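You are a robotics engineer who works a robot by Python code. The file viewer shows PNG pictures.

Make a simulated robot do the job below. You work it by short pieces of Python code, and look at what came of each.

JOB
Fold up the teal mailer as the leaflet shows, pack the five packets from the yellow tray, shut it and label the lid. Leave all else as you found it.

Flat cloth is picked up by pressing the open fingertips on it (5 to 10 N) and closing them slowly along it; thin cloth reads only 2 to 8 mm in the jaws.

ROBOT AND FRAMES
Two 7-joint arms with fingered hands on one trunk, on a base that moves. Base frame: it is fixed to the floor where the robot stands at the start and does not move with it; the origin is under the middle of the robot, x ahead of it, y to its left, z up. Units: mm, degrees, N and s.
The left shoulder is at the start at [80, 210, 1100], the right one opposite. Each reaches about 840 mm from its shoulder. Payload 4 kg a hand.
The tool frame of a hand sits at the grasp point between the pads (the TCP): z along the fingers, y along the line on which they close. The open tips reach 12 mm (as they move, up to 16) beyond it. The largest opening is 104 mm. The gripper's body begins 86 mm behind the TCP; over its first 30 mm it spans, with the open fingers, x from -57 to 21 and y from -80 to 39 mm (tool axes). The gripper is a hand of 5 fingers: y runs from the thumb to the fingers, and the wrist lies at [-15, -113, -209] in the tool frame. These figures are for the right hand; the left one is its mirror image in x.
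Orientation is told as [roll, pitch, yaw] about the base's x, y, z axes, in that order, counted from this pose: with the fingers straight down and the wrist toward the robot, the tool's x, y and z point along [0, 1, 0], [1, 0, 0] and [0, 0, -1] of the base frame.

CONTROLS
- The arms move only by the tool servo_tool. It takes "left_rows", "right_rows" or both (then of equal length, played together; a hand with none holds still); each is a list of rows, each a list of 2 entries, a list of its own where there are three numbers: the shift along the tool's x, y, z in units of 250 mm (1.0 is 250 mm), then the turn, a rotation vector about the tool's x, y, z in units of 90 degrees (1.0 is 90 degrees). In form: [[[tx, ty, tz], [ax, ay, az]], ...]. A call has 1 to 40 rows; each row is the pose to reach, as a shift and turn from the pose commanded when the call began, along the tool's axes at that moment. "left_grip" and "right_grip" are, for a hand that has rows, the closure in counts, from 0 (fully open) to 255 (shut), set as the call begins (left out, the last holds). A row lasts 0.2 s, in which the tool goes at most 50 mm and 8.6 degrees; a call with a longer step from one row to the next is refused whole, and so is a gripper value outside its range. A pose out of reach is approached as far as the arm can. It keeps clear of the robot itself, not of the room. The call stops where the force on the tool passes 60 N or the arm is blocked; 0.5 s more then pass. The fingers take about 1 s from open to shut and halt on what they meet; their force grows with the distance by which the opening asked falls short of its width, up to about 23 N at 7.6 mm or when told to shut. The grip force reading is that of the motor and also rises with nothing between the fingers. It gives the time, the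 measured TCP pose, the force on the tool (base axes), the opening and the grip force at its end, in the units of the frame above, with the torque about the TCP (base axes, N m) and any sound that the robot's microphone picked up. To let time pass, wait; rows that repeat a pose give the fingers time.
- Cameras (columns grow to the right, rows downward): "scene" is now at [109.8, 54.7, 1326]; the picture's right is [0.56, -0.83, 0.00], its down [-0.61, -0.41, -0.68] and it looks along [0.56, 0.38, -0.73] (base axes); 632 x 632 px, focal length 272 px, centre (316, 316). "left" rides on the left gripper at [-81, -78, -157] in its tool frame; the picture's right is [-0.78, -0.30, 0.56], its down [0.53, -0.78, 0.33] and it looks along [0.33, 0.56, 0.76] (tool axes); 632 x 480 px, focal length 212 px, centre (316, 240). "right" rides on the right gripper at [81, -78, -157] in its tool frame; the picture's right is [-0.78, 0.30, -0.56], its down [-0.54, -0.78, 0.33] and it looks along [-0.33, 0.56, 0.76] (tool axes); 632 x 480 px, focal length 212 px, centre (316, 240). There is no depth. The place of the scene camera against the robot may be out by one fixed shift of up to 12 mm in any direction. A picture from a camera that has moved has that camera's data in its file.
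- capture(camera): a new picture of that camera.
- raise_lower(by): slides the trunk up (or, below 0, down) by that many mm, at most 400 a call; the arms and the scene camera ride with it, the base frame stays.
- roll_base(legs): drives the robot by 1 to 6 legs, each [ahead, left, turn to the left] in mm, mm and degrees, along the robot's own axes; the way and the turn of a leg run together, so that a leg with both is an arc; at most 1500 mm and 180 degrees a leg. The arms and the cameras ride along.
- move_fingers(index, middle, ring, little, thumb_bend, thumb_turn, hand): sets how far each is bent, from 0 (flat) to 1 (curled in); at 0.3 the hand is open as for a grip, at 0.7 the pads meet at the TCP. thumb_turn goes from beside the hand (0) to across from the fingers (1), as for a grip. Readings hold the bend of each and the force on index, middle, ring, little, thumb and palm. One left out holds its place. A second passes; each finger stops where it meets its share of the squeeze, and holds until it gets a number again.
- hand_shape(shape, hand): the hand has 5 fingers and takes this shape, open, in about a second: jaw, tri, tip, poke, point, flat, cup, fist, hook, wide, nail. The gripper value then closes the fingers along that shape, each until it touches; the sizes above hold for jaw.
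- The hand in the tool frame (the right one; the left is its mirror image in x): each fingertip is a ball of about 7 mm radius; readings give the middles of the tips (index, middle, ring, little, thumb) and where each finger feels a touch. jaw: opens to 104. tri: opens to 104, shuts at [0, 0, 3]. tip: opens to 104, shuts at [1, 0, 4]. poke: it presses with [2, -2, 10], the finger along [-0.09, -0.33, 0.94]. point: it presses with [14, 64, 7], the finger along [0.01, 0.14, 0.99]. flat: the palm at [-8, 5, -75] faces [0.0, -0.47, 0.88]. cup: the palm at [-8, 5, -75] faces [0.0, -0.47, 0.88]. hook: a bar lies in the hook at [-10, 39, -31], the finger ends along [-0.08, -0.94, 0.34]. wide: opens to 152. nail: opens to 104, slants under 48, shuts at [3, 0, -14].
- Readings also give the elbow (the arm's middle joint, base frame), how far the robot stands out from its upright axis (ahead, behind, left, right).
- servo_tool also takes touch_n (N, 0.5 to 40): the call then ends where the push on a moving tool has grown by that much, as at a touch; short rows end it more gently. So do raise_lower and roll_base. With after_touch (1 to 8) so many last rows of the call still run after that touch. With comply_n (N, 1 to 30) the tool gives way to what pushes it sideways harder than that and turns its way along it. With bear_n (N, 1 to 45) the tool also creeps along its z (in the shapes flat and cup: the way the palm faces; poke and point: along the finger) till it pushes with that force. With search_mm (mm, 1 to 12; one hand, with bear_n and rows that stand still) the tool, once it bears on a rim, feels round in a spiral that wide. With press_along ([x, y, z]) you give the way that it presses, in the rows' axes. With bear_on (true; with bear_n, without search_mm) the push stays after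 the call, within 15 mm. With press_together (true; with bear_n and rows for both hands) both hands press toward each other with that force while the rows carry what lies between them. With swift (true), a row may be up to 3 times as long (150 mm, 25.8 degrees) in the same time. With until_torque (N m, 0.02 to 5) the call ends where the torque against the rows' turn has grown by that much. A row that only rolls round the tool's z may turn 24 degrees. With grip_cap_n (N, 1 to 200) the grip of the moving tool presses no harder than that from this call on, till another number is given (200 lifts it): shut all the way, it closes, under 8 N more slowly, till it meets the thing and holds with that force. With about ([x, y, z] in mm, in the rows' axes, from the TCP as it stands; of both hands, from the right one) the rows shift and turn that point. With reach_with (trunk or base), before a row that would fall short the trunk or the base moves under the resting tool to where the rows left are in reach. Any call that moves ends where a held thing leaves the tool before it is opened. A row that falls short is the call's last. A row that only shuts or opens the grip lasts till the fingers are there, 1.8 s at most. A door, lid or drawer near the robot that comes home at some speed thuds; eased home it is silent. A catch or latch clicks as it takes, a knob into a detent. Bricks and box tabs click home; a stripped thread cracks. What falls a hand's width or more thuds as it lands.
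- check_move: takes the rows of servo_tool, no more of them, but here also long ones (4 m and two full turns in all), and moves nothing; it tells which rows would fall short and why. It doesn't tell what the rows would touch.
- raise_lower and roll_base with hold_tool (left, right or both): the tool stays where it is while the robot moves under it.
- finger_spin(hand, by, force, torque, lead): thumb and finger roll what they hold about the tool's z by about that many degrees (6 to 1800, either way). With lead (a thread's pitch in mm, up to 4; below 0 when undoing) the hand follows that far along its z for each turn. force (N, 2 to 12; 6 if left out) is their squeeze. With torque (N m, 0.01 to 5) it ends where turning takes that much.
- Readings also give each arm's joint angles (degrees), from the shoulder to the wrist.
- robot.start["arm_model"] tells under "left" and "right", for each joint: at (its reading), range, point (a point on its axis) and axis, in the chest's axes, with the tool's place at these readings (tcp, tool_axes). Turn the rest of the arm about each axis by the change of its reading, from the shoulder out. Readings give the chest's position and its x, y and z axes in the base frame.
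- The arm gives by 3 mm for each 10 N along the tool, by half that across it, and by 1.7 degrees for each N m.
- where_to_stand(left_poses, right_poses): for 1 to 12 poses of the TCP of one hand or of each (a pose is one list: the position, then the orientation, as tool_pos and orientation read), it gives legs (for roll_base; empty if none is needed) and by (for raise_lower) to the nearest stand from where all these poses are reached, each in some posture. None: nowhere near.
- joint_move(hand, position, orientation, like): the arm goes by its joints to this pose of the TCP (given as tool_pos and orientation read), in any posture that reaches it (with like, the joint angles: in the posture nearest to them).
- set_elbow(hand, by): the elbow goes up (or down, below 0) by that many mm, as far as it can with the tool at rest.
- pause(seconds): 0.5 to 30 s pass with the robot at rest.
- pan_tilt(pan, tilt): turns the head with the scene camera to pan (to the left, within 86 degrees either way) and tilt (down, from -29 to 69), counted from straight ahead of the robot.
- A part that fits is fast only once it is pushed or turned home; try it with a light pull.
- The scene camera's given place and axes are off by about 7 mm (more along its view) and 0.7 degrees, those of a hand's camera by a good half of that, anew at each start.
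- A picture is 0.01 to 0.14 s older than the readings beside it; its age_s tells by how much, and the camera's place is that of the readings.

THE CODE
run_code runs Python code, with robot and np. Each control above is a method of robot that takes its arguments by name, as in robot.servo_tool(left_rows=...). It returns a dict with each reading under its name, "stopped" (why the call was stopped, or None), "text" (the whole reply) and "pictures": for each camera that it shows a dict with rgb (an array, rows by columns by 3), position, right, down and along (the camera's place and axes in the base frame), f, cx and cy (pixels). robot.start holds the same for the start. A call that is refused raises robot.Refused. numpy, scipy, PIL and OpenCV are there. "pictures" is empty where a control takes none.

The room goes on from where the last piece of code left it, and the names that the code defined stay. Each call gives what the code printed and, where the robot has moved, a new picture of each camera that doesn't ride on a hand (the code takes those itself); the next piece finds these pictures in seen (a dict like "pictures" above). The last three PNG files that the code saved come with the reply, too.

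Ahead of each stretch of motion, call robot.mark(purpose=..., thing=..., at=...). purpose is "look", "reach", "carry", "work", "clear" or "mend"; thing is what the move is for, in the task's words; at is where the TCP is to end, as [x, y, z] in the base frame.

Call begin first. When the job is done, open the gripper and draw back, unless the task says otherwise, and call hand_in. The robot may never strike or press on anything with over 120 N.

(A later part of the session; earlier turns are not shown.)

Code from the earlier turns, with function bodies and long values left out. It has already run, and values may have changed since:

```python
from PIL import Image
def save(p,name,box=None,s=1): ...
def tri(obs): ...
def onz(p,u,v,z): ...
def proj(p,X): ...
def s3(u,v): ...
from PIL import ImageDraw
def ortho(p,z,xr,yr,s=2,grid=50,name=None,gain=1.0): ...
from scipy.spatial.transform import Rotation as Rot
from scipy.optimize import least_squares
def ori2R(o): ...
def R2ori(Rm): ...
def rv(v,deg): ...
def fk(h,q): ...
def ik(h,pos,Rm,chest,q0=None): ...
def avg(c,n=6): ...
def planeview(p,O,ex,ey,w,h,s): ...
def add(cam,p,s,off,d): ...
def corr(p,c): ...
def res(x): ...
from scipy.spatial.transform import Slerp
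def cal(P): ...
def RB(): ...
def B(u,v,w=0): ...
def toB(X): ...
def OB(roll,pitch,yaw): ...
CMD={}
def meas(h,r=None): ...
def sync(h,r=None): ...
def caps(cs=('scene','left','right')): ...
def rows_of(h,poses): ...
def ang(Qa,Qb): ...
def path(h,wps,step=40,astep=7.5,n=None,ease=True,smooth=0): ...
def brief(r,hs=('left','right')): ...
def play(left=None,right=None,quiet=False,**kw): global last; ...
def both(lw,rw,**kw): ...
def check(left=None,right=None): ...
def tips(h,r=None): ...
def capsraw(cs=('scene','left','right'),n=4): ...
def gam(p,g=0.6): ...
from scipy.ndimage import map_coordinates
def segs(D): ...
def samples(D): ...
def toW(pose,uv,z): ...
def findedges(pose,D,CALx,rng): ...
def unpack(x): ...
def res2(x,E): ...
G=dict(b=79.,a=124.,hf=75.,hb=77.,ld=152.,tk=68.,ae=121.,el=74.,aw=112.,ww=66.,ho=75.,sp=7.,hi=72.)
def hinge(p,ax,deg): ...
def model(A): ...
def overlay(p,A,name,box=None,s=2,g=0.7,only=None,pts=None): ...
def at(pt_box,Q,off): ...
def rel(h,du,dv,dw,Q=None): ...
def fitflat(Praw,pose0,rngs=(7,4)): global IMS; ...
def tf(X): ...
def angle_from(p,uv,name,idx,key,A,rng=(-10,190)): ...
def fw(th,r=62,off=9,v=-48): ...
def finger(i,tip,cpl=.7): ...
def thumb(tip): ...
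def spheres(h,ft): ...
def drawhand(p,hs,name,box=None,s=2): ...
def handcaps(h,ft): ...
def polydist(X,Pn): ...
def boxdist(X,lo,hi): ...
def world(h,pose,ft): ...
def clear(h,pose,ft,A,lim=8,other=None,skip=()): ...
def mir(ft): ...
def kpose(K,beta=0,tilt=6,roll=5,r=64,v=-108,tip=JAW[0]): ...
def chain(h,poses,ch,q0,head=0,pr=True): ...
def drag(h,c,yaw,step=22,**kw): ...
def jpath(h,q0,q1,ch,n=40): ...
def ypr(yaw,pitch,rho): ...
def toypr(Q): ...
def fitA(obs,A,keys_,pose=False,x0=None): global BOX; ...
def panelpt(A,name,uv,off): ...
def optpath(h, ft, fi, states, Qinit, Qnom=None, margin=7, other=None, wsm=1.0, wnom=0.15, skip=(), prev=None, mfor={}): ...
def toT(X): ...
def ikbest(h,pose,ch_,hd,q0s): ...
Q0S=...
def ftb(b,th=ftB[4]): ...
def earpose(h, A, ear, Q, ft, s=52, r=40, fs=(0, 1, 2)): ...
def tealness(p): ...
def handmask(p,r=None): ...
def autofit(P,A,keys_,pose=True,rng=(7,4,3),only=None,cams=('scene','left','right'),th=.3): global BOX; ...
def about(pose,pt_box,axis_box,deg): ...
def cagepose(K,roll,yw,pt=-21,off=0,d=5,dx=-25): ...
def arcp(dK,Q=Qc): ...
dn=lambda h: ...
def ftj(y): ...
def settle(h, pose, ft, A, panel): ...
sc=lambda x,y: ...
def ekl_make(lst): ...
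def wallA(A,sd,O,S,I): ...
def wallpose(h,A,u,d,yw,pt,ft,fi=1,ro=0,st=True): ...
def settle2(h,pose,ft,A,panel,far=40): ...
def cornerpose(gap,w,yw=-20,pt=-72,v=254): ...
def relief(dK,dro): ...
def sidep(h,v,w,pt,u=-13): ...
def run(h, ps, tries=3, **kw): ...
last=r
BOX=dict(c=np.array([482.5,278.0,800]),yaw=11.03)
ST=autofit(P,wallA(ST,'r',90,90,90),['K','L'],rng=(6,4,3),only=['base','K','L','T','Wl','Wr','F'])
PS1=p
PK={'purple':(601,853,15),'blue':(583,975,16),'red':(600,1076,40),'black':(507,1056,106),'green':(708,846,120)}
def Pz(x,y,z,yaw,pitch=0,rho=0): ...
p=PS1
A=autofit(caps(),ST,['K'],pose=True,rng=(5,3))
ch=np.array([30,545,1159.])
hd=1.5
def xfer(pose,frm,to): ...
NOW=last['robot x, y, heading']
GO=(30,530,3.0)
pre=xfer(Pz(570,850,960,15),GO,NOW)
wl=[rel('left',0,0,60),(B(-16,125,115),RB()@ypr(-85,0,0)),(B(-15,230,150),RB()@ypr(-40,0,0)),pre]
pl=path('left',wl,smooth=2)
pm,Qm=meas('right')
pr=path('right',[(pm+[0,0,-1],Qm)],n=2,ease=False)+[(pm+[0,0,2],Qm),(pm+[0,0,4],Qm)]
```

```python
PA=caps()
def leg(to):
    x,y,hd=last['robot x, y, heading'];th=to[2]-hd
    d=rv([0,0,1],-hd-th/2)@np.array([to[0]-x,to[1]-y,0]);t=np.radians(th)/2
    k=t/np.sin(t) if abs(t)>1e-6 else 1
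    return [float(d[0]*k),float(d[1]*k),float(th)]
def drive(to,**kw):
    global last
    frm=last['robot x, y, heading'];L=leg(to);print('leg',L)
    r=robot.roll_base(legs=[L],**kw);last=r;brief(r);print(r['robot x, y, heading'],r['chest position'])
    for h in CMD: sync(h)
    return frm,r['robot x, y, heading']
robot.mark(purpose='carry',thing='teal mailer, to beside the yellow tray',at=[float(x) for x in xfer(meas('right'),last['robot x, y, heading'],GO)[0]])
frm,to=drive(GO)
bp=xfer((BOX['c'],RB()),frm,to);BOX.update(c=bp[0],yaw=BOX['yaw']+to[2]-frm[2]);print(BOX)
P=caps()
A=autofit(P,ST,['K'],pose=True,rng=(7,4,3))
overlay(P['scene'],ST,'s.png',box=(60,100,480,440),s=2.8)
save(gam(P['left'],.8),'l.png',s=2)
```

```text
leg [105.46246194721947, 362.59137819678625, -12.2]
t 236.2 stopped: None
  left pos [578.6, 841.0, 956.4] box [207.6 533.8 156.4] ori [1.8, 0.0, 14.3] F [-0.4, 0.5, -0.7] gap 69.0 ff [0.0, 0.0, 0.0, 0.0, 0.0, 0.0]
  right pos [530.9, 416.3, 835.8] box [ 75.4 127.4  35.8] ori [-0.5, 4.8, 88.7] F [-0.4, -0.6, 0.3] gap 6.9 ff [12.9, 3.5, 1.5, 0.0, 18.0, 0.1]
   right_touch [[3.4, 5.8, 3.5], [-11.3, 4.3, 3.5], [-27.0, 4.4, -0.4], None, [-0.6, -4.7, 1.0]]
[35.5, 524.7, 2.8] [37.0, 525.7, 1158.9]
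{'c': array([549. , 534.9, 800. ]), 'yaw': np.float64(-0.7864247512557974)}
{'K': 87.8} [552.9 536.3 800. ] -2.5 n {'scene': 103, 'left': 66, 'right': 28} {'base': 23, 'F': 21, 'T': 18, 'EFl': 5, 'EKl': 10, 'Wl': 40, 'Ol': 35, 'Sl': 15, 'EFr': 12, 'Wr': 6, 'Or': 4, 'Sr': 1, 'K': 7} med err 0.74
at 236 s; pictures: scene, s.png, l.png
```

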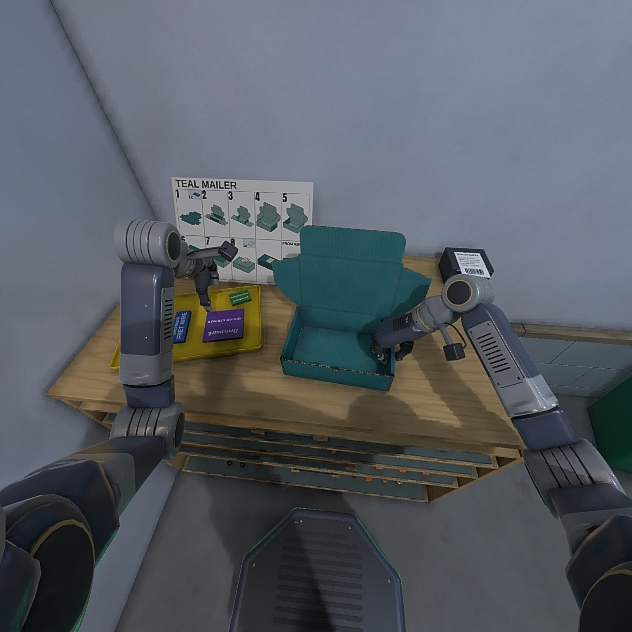

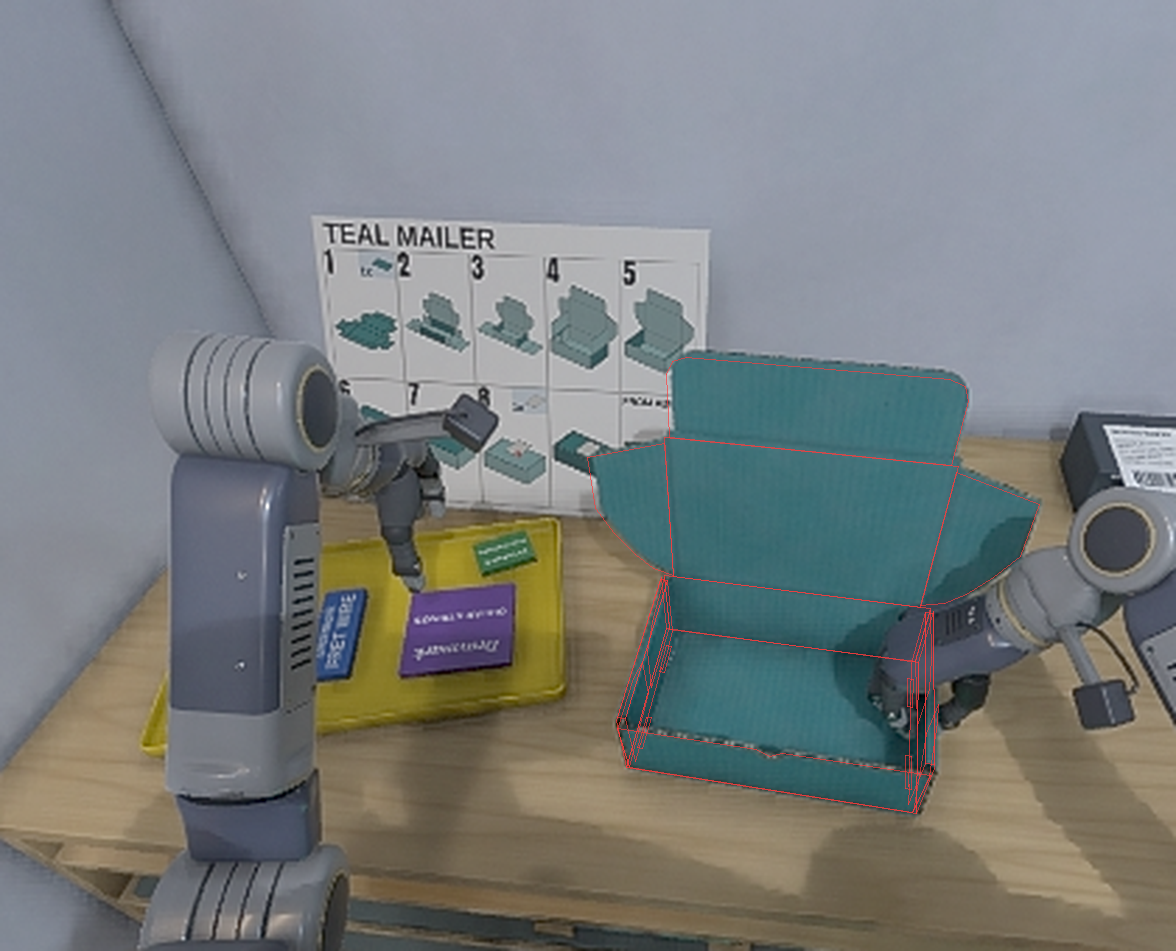

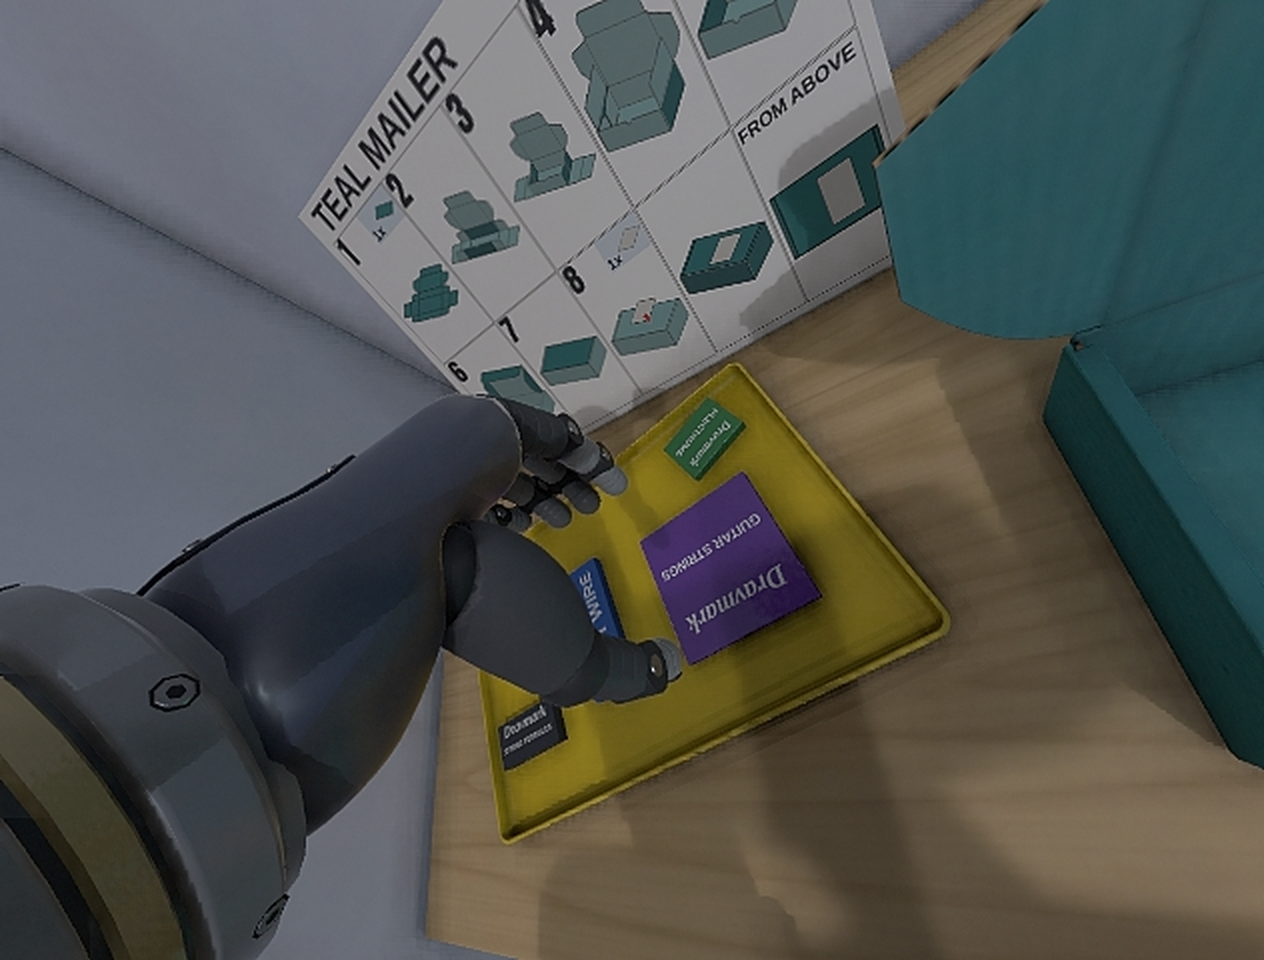

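```python
def avgcaps(cs=('scene','left','right'),n=5):
    L=[caps(cs) for _ in range(n)];out={}
    for c in cs:
        out[c]=dict(L[0][c]);out[c]['rgb']=np.mean([q[c]['rgb'] for q in L],0)
    return out
PB=avgcaps()
save(gam(PB['left'],.6),'a.png',box=(230,170,490,430),s=4.5)
save(gam(PA['left'],.6),'b.png',s=2)
save(gam(PB['scene'],.8),'c.png',box=(100,270,280,380),s=6.5)
```

```text
at 236 s; pictures: a.png, b.png, c.png
```

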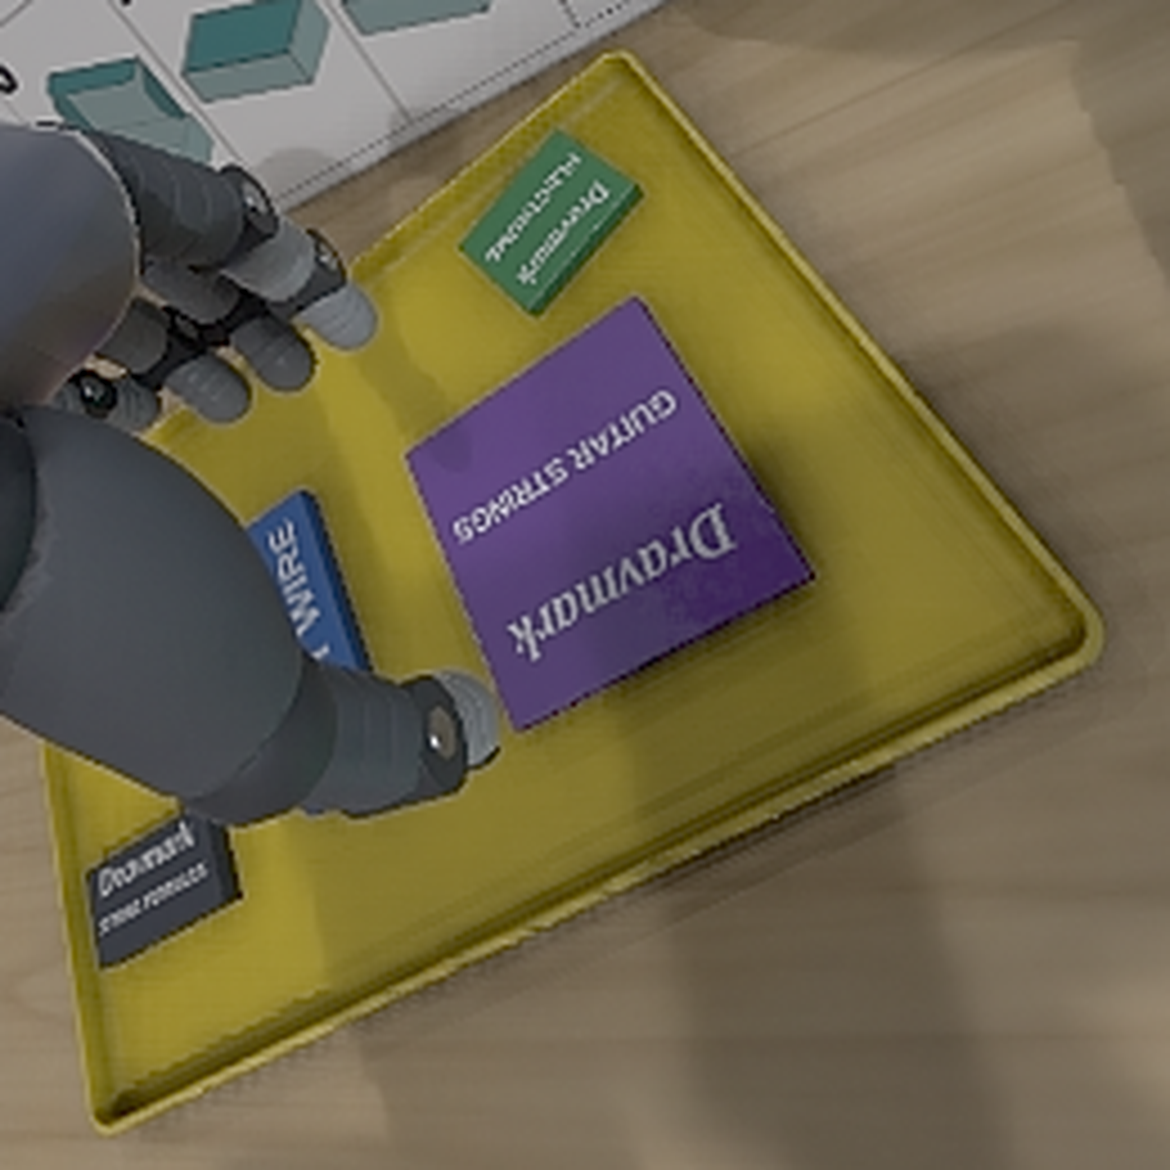

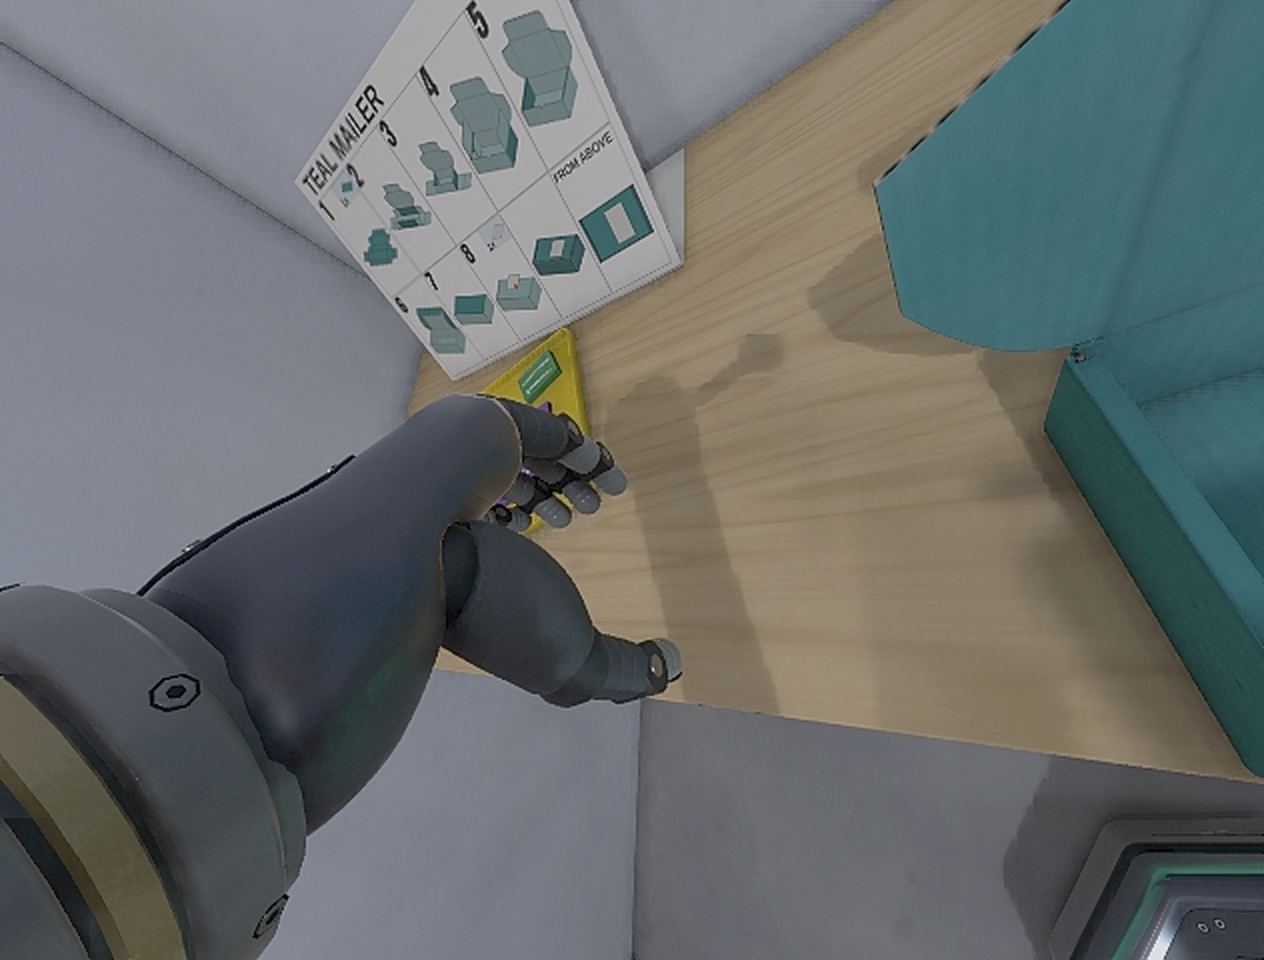

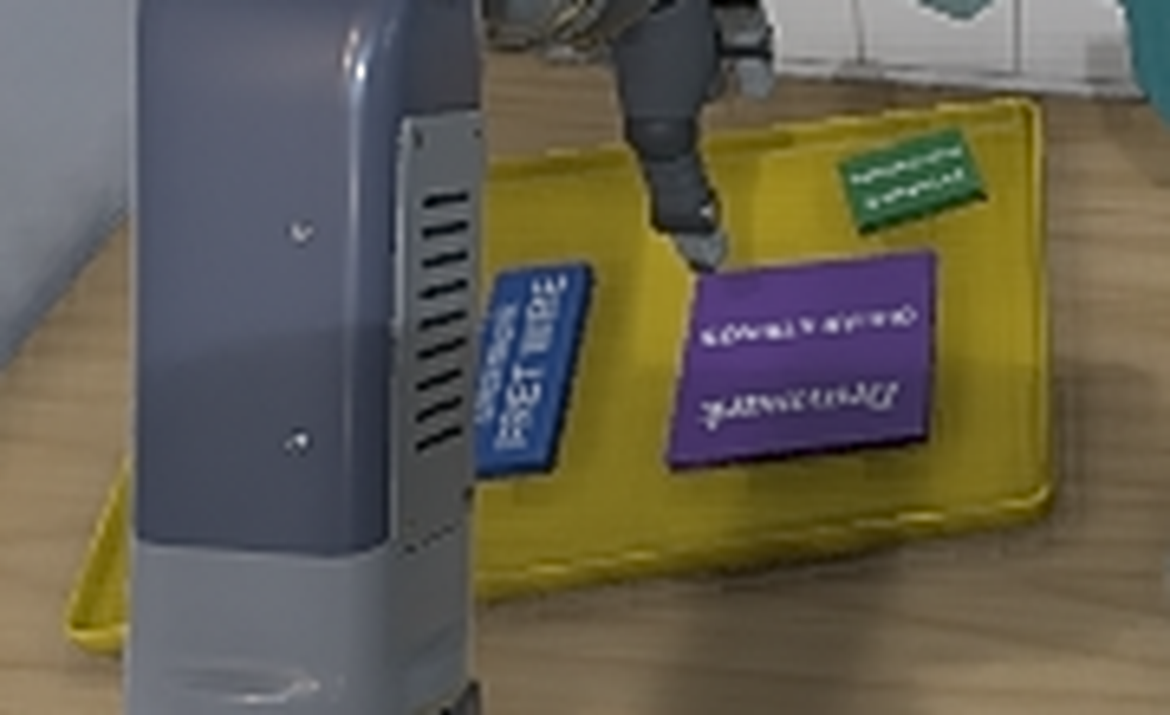

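```python
from scipy.spatial import ConvexHull
def cub(x,z0):
    cx,cy,yaw,L,W,H=x;Rm=rv([0,0,1],yaw)
    return np.array([[cx,cy,z0]+Rm@np.array([a*L/2,b*W/2,c*H]) for c in(0,1) for a,b in((-1,-1),(1,-1),(1,1),(-1,1))])
def yel(p):
    a=np.asarray(p['rgb'],float);return np.minimum(a[...,0],a[...,1]*1.05)-a[...,2]*1.2
def fitpk(x,views,z0=803,pr=True):
    x=np.array(x,float);x0=x.copy();Y=[yel(p) for p,_ in views];sh=np.zeros((len(views),2))
    for R_ in(4,2.5,2,2):
        obs=[]
        for vi,(p,w) in enumerate(views):
            C=cub(x,z0)
            if ((C-p['position'])@p['along']).min()<20: continue
            uv=proj(p,C)+sh[vi];hv=ConvexHull(uv).vertices;cen=uv.mean(0)
            for i,j in zip(hv,np.roll(hv,-1)):
                Ln=np.linalg.norm(uv[j]-uv[i]);k=int(Ln/2.5)
                if k<2: continue
                nn=np.array([(uv[j]-uv[i])[1],-(uv[j]-uv[i])[0]])/Ln
                if nn@(uv[i]-cen)<0: nn=-nn
                for t in (np.arange(k)+.5)/k*.8+.1:
                    q=uv[i]+(uv[j]-uv[i])*t;ds=np.arange(-R_,R_+.01,.1);pp=q+ds[:,None]*nn
                    if not(3<pp[:,0].min() and pp[:,0].max()<628 and 3<pp[:,1].min() and pp[:,1].max()<Y[vi].shape[0]-3): continue
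                    g=map_coordinates(Y[vi],[pp[:,1]-.5,pp[:,0]-.5],order=1)
                    if g[-5:].mean()<22 or g[:5].mean()>8: continue
                    lv=(g[-5:].mean()+g[:5].mean())/2;ix=np.where(g<lv)[0].max()
                    obs.append((vi,i,j,t,q+ds[ix]*nn,nn))
        def f(v):
            C=cub(v[:6],z0);s_=v[6:].reshape(-1,2)
            return np.r_[[(proj(views[vi][0],C[i]+(C[j]-C[i])*t)+s_[vi]-q)@nn for vi,i,j,t,q,nn in obs],(s_*np.array([w for _,w in views])[:,None]).ravel(),.02*(v[:6]-x0)]
        s=least_squares(f,np.r_[x,sh.ravel()],loss='soft_l1',f_scale=.4);x=s.x[:6];sh=s.x[6:].reshape(-1,2)
    if pr: print(x.round(1),'n',np.bincount([o[0] for o in obs],minlength=len(views)),'sh',sh.round(1).tolist(),'err',np.median(abs(s.fun[:len(obs)])).round(2))
    return x
VW=[(PB['left'],6),(PB['scene'],.7),(PS1,.7),(PA['left'],1.5)]
PK={'purple':(605,858,15,102,105,10),'blue':(588,980,16,110,38,14),'red':(603,1081,40,85,45,16),'black':(511,1062,106,70,38,16),'green':(713,852,120,55,40,12)}
for n in PK: print(n,end=' ');PK[n]=fitpk(PK[n],VW)
def drawpk(p,name,box,s,g=.6,z0=803,items=None):
    im=Image.fromarray(gam(p,g).astype(np.uint8)).crop(box);im=im.resize((int(im.width*s),int(im.height*s)),Image.LANCZOS);d=ImageDraw.Draw(im,'RGBA')
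    for C in (items or [cub(x,z0) for x in PK.values()]):
        if ((C-p['position'])@p['along']).min()<20: continue
        uv=(proj(p,C)-box[:2])*s
        for i,j in[(0,1),(1,2),(2,3),(3,0),(4,5),(5,6),(6,7),(7,4),(0,4),(1,5),(2,6),(3,7)]: d.line([tuple(uv[i]),tuple(uv[j])],fill=(255,40,40,200) if i>3 else (0,255,255,120))
    im.save(name)
drawpk(PB['left'],'a.png',(230,170,490,430),4.5);drawpk(PS1,'b.png',(70,225,240,315),7,g=.8)
l=lambda u,v:(PB['left'],230+u/4.5,170+v/4.5);s_=lambda u,v:(PB['scene'],100+u/6.5,270+v/6.5);o=lambda u,v:(PS1,70+u/7,225+v/7)
print('tray rim',tri([l(1092,635),s_(1045,495),o(915,482)]),tri([l(612,55),s_(1030,102),o(1062,172)]),tri([l(102,1122),s_(72,630),o(120,460)]))
print('purple top',tri([l(637,295),s_(935,252),o(930,282)]),tri([l(405,458),s_(697,272),o(725,272)]))
```

```text
purple [607.  863.4  15.6 107.3 107.3   2.7] n [74 53 42  6] sh [[0.0, 0.0], [0.6, -0.6], [-0.4, -0.9], [-0.4, -0.5]] err 0.08
blue [584.6 980.3  16.2 107.6  36.1   9.4] n [24 22 27  0] sh [[0.0, 0.0], [0.2, -0.1], [-0.7, -0.7], [0.0, 0.0]] err 0.04
red [ 603.5 1084.6   41.7   78.6   49.3   10.9] n [ 0  0 22  0] sh [[0.0, 0.0], [0.0, 0.0], [-0.0, -0.0], [0.0, 0.0]] err 0.09
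black [ 507.3 1066.5  106.4   75.7   36.8    6.1] n [38  3 21  0] sh [[0.0, 0.0], [-0.2, -0.1], [0.2, -0.9], [0.0, 0.0]] err 0.07
green [715.2 851.9 121.5  59.7  45.7   6.4] n [43 23 19 25] sh [[0.0, 0.0], [0.4, -0.2], [-0.3, -0.6], [-0.3, -0.1]] err 0.09
tray rim (array([543.2, 737.3, 816. ]), array([1.6, 1.3, 1.2])) (array([765.9, 807.7, 814.8]), array([1.3, 1.9, 0.6])) (array([ 435.7, 1083.2,  818. ]), array([0.3, 0.4, 0.1]))
purple top (array([671.1, 824.5, 808.7]), array([0.3, 0.8, 0.6])) (array([640.7, 923.3, 813.2]), array([1.5, 0.7, 1.1]))
at 236 s; pictures: a.png, b.png
```

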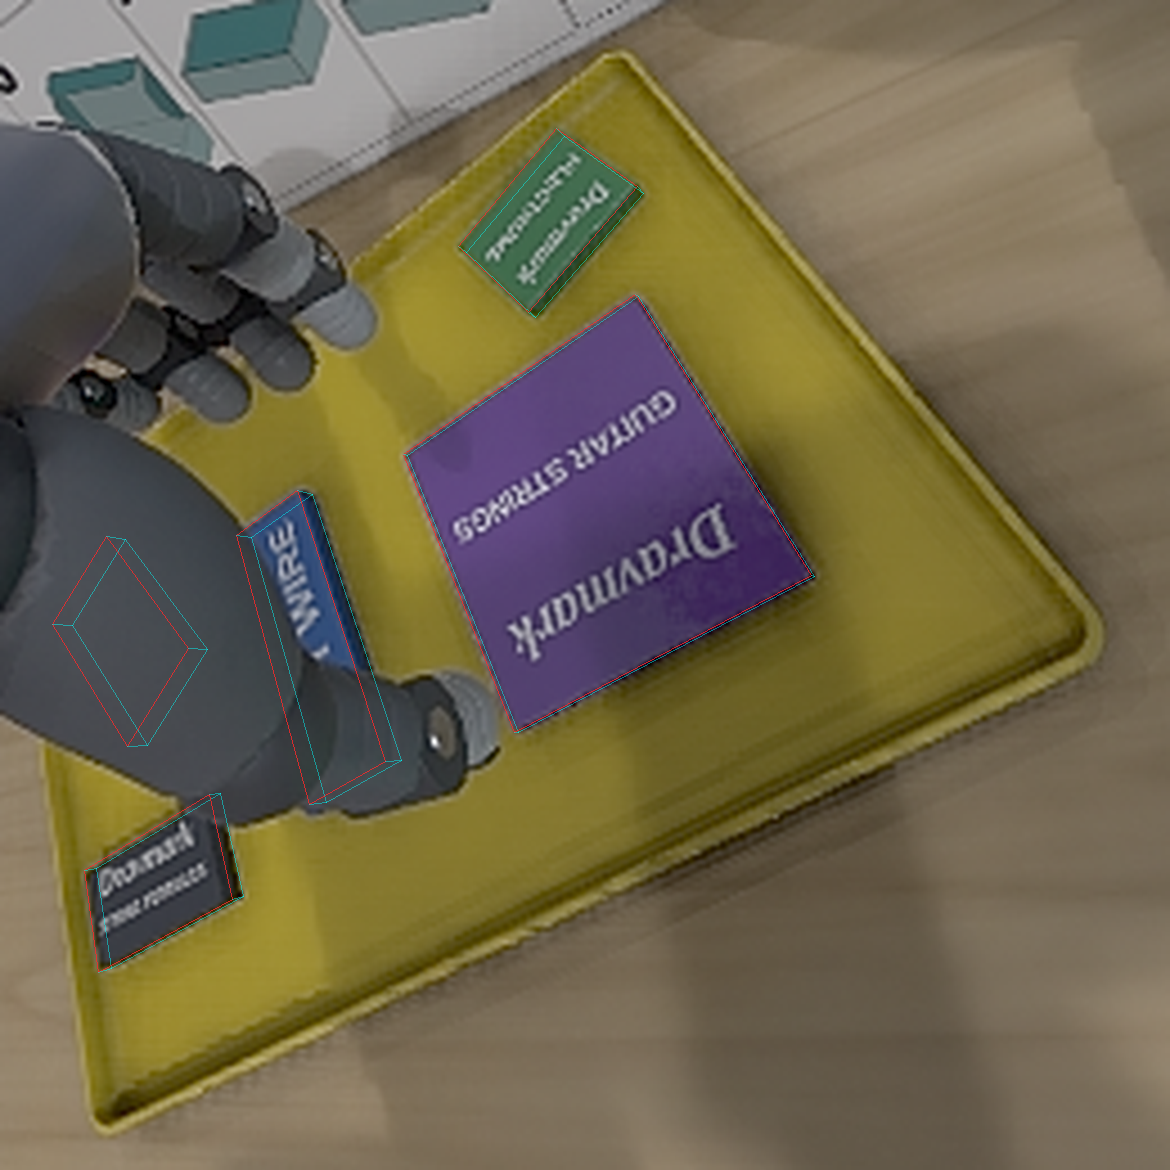

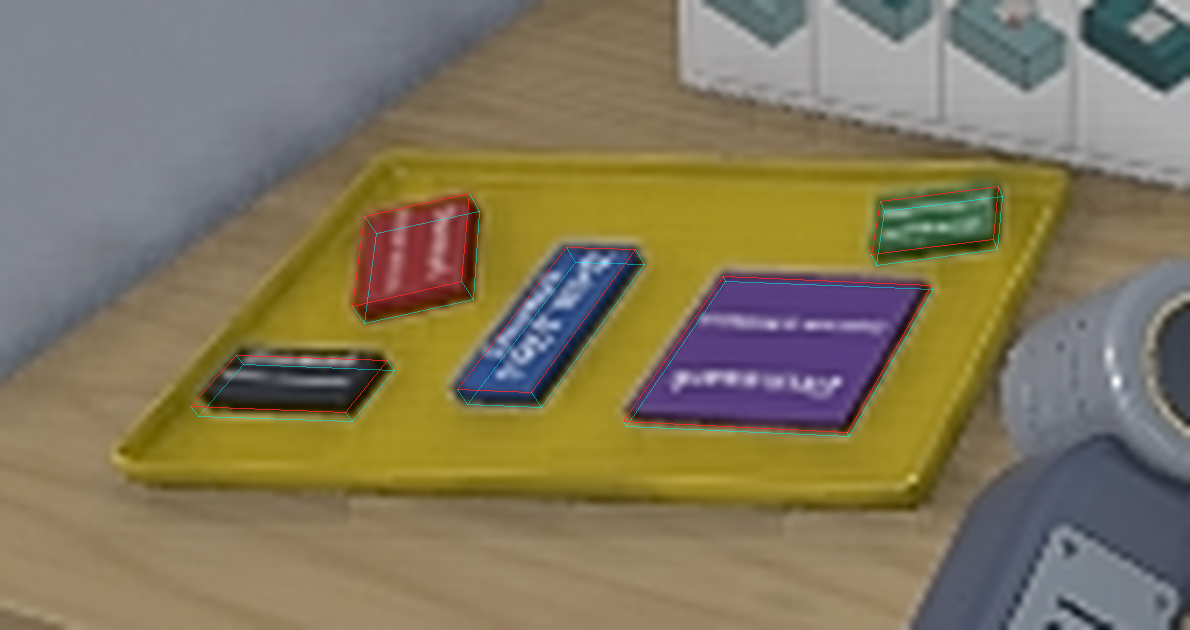

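```python
ST.update(K=88.,L=-2.,T=-2.,Wl=0.,Wr=0.)
CH=np.array(last['chest position']);HD=last['robot x, y, heading'][2]
def wingpt(A,h,s,d,off=0):
    sg=1 if h=='left' else -1;return panelpt(A,'Wl' if sg>0 else 'Wr',(G['b']+G['hb']+s,sg*(112+d)),off)
def wingQ(h,Wh,tilt,fw=0):
    sg=1 if h=='left' else -1
    z=np.array([0,-sg*np.cos(np.radians(tilt)),-np.sin(np.radians(tilt))]);y=np.array([1.,0,0]);Q=np.c_[np.cross(y,z),y,z]
    return RB()@rv([0,1,0],-fw)@rv([0,0,1],sg*Wh)@Q
FTP=ftj(8)
for tilt in(20,35,45):
    print('tilt',tilt);seq=[]
    for W,Wh,L,fw,T in[(0,0,-2,0,0),(25,20,-2,0,0),(50,42,-2,0,125),(88,68,0,0,60),(88,68,20,10,60),(88,68,40,25,60)]:
        A={**ST,'Wr':W,'L':L,'T':T};pz=at(wingpt(A,'right',108,50),wingQ('right',Wh,tilt,fw),(0,0,3));seq.append(pz)
        print(W,L,toB(pz[0]).round(),clear('right',pz,FTP,A,lim=8)[:6])
    chain('right',seq,CH,last['right_joint angles'],HD)
```

```text
tilt 20
0 -2 [  89. -165.  187.] [(-1, 'f0.2', 'Wr'), (0, 'f1.2', 'Wr'), (0, 't.2', 'Wr'), (2, 'f2.2', 'Wr')]
25 -2 [  67. -160.  188.] [(-1, 'f0.2', 'Wr'), (0, 't.2', 'Wr'), (1, 'f1.2', 'Wr'), (3, 'f2.2', 'Wr')]
50 -2 [  49. -146.  189.] [(-1, 'f0.2', 'Wr'), (0, 'f1.2', 'Wr'), (0, 't.2', 'Wr'), (3, 'f2.2', 'Wr'), (7, 't.1', 'Wr')]
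88 0 [  33. -115.  189.] [(-2, 'f0.2', 'Wr'), (-1, 't.2', 'Wr'), (0, 'f1.2', 'Wr'), (4, 'f2.2', 'Wr'), (4, 't.1', 'Wr')]
88 20 [  -2. -115.  166.] [(-2, 'f0.2', 'Wr'), (-1, 't.2', 'Wr'), (0, 'f1.2', 'Wr'), (3, 't.1', 'Wr'), (4, 'f2.2', 'Wr')]
88 40 [ -27. -115.  132.] [(-2, 'f0.2', 'Wr'), (-1, 't.2', 'Wr'), (0, 'f1.2', 'Wr'), (3, 't.1', 'Wr'), (4, 'f2.2', 'Wr')]
    [ 48.3  39.1 -38.3  81.   83.5 -64.2  22. ] 0.0 [240.9 183.4 916.3]
    [ 41.8  20.2 -27.9 104.   51.9 -58.6  42.1] 0.0 [187.4 256.4 871.3]
    [-24.6   7.1  27.9 118.5   7.5 -51.5  67.8] 0.0 [138.8 336.  859. ]
    [-49.8  10.5  22.8 114.5 -54.4 -66.9 118.4] 0.0 [141.7 352.5 860.6]
    [ 48.6 -17.7 -71.2 113.9 -78.6 -44.2 137.7] 0.0 [ 44.2 375.2 875. ]
    [-67.7 -12.6  23.3 104.2 -90.  -66.9 172. ] 13.0 [ 90.3 242.7 869.9]
tilt 35
0 -2 [  89. -164.  187.] [(-1, 'f0.2', 'Wr'), (0, 'f1.2', 'Wr'), (0, 't.2', 'Wr'), (2, 'f2.2', 'Wr'), (8, 'f0.1', 'Wr')]
25 -2 [  67. -160.  189.] [(-1, 'f0.2', 'Wr'), (0, 't.2', 'Wr'), (1, 'f1.2', 'Wr'), (4, 'f2.2', 'Wr')]
50 -2 [  49. -146.  190.] [(-1, 'f0.2', 'Wr'), (0, 't.2', 'Wr'), (1, 'f1.2', 'Wr'), (4, 'f2.2', 'Wr'), (8, 't.1', 'Wr')]
88 0 [  33. -115.  189.] [(-2, 'f0.2', 'Wr'), (-1, 't.2', 'Wr'), (1, 'f1.2', 'Wr'), (4, 't.1', 'Wr'), (6, 'f2.2', 'Wr')]
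88 20 [  -2. -115.  167.] [(-2, 'f0.2', 'Wr'), (-1, 't.2', 'Wr'), (1, 'f1.2', 'Wr'), (3, 't.1', 'Wr'), (6, 'f2.2', 'Wr')]
88 40 [ -27. -115.  133.] [(-2, 'f0.2', 'Wr'), (-1, 't.2', 'Wr'), (1, 'f1.2', 'Wr'), (3, 't.1', 'Wr'), (6, 'f2.2', 'Wr')]
    [ 52.9  49.2 -51.   85.6  76.5 -63.1  30.3] 0.0 [253.8 140.4 953.3]
    [ 51.3  33.8 -46.7 106.4  42.7 -65.4  56.1] 0.0 [217.9 192.3 902.1]
    [-35.6  21.7  39.  118.7  -5.1 -72.9  55.9] 0.0 [193.3 388.3 874.6]
    [-61.7  26.3  40.4 113.3 -54.2 -76.2  93.2] 0.0 [165.  431.7 883.4]
    [-44.9   5.1  10.9 117.4 -57.9 -74.9 118.7] 0.0 [127.4 326.3 858.3]
    [ 11.2 -13.8 -43.2 110.1 -87.8 -54.6 150.8] 0.0 [ 38.8 317.6 870.8]
tilt 45
0 -2 [  89. -164.  188.] [(-1, 'f0.2', 'Wr'), (0, 'f1.2', 'Wr'), (0, 't.2', 'Wr'), (3, 'f2.2', 'Wr'), (8, 'f0.1', 'Wr')]
25 -2 [  67. -159.  189.] [(-1, 'f0.2', 'Wr'), (0, 't.2', 'Wr'), (1, 'f1.2', 'Wr'), (4, 'f2.2', 'Wr')]
50 -2 [  50. -146.  190.] [(-1, 'f0.2', 'Wr'), (0, 't.2', 'Wr'), (1, 'f1.2', 'Wr'), (5, 'f2.2', 'Wr')]
88 0 [  34. -115.  190.] [(-2, 'f0.2', 'Wr'), (-1, 't.2', 'Wr'), (2, 'f1.2', 'Wr'), (4, 't.1', 'Wr'), (7, 'f2.2', 'Wr')]
88 20 [  -2. -115.  167.] [(-2, 'f0.2', 'Wr'), (-1, 't.2', 'Wr'), (2, 'f1.2', 'Wr'), (4, 't.1', 'Wr'), (8, 'f2.2', 'Wr')]
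88 40 [ -27. -115.  133.] [(-2, 'f0.2', 'Wr'), (-1, 't.2', 'Wr'), (2, 'f1.2', 'Wr'), (4, 't.1', 'Wr'), (8, 'f2.2', 'Wr')]
    [ 54.2  57.4 -58.7  87.9  72.8 -62.7  36.4] 0.0 [266.3 114.7 988.4]
    [ 56.5  49.9 -62.2 106.3  43.  -66.9  68.9] 0.0 [243.7 127.8 958.6]
    [-51.9  41.2  59.2 116.2 -22.4 -78.8  35.8] 0.0 [221.  483.5 926.9]
    [-69.2  42.3  54.2 109.7 -63.2 -75.7  77. ] 0.0 [169.8 507.2 929.5]
    [-57.8  14.2  26.8 116.8 -56.1 -82.1 102.9] 0.0 [145.3 372.1 863.8]
    [ 39.3 -17.5 -68.  113.6 -80.4 -55.7 130.5] 0.0 [ 36.4 361.6 874.9]
at 236 s; pictures: none, as the robot has not moved
```

```python
def grasp_pose(n,yaw,z,xoff=2,lean=0):
    x=PK[n];Q=ypr(yaw,0,0);Q=Q@rv([0,1,0],lean)
    return (np.array([x[0],x[1],z])-Q@np.array([xoff,0,0]),Q)
gp=grasp_pose('purple',15.6,848,xoff=-2)
sync('right');p0,Q0=CMD['right']
wait=at(wingpt(ST,'right',108,50),wingQ('right',0,45),(0,0,3+48))
pr=[(p0+[0,0,-3],Q0),(p0+[0,0,-4],Q0),(p0+[0,0,-4],Q0)]
CMD['right']=pr[-1]
pr+=path('right',[(p0+[0,0,45],Q0),(B(-15,-135,120),RB()@ypr(88,-3,0)),(B(25,-205,185),Slerp([0,1],Rot.from_matrix([Q0,wait[1]]))(.6).as_matrix()),wait],smooth=2)
CMD['right']=(p0,Q0)
for q in pr: print(toB(q[0]).round(),clear('right',q,ftj(29),ST,lim=10)[:3])
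pl=path('left',[gp],n=8)
check(left=pl,right=pr)
```

```text
[ -17. -121.   33.] []
[ -17. -121.   32.] []
[ -17. -121.   32.] []
[ -17. -122.   57.] []
[ -16. -127.   86.] []
[ -14. -135.  111.] []
[ -10. -144.  127.] []
[  -5. -153.  137.] []
[   0. -162.  145.] []
[   6. -171.  153.] []
[  11. -180.  162.] []
[  16. -189.  170.] []
[  22. -197.  178.] []
[  29. -202.  186.] []
[  39. -203.  193.] []
[  50. -202.  199.] [(8, 'f0.1', 'Wr'), (8, 'f0.2', 'Wr')]
[  61. -201.  206.] [(3, 'f0.2', 'Wr')]
[  72. -200.  212.] [(10, 'f0.2', 'Wr')]
[  82. -199.  217.] []
[  89. -198.  222.] []
every row is in reach
left fingertips at the last pose, as now bent (base frame): [[648.0, 871.0, 844.0], [642.0, 887.0, 844.0], [638.0, 904.0, 848.0], [636.0, 918.0, 861.0], [565.0, 854.0, 845.0]]
right fingertips at the last pose, as now bent (base frame): [[643.0, 339.0, 1023.0], [642.0, 328.0, 1012.0], [642.0, 314.0, 1004.0], [640.0, 296.0, 1001.0], [624.0, 335.0, 1020.0]]
at 236 s; pictures: scene
```

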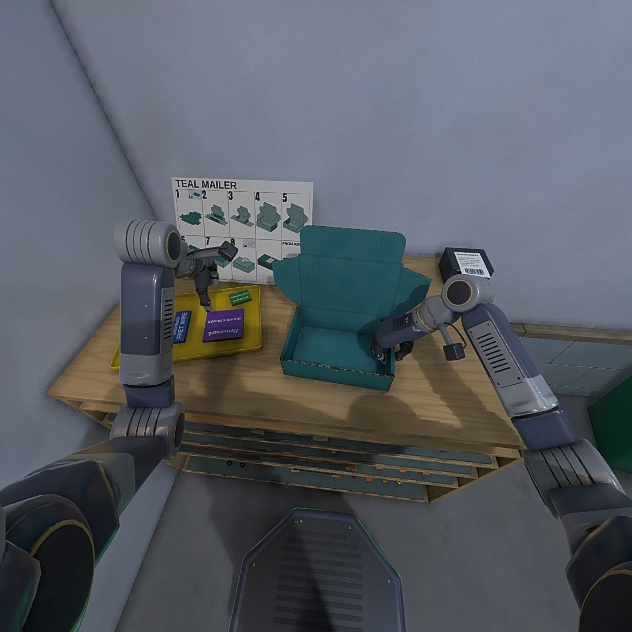

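```python
wait=at(wingpt(ST,'right',108,50),wingQ('right',0,45),(0,0,3+70))
pr=[(p0+[0,0,-3],Q0),(p0+[0,0,-4],Q0),(p0+[0,0,-4],Q0)]
CMD['right']=pr[-1]
pr+=path('right',[(p0+[0,0,45],Q0),(B(-15,-137,120),RB()@ypr(88,-3,0)),(B(30,-215,195),Slerp([0,1],Rot.from_matrix([Q0,wait[1]]))(.65).as_matrix()),wait],smooth=2,astep=8)
CMD['right']=(p0,Q0)
print([clear('right',q,ftj(29),ST,lim=14)[:1] for q in pr],len(pr))
pl=path('left',[gp],n=len(pr)-2)
robot.mark(purpose='reach',thing='purple packet (the right hand lets go of the mailer)',at=[float(x) for x in gp[0]])
r=play(left=pl,right=pr,left_grip=50,right_grip=150)
print(r['left_fingertips'])
PC=avgcaps(n=3)
drawpk(PC['left'],'a.png',(180,130,480,430),3.6)
A=autofit(PC,ST,['K'],pose=True,rng=(5,3))
overlay(PC['scene'],ST,'s.png',box=(200,190,480,420),s=4)
```

```text
[[(11, 't.2', 'EFr')], [(11, 't.2', 'EFr')], [(11, 't.2', 'EFr')], [(13, 't.2', 'EFr')], [(10, 'f0.2', 'Ir')], [], [], [], [], [(11, 'f3.0', 'Wr')], [(12, 'f2.0', 'Wr')], [], [], [], [], [], [], [], []] 19
t 240.6 stopped: None
  left pos [606.5, 866.2, 848.3] box [ 39.1 331.9  48.3] ori [-0.1, 0.2, 15.5] F [0.5, -0.1, 0.6] gap 119.4 ff [0.0, 0.0, 0.1, 0.0, 0.1, 0.0]
  right pos [632.1, 319.2, 1037.8] box [  88.6 -213.4  237.8] ori [45.2, 0.1, -2.4] F [-0.1, -0.7, -0.8] gap 43.1 ff [0.0, 0.0, 0.0, 0.1, 0.0, 0.0]
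   left joints allow a turn about the tool's z of [110.0, -130.0]
   right joints allow a turn about the tool's z of [120.0, -100.0]
[[-5.9, 66.9, -1.9], [11.4, 68.5, -1.0], [28.1, 68.1, -4.5], [43.4, 63.7, -23.7], [-0.4, -67.6, -3.6]]
{'K': 88.8} [554.2 533.3 800. ] -3.22 n {'scene': 145, 'right': 104} {'base': 12, 'F': 37, 'T': 49, 'EFl': 12, 'EKl': 9, 'Wl': 23, 'Ol': 25, 'Sl': 21, 'Il': 1, 'EFr': 8, 'EKr': 5, 'Wr': 22, 'Or': 14, 'Sr': 10, 'L': 1} med err 0.5
at 241 s; pictures: scene, a.png, s.png
```

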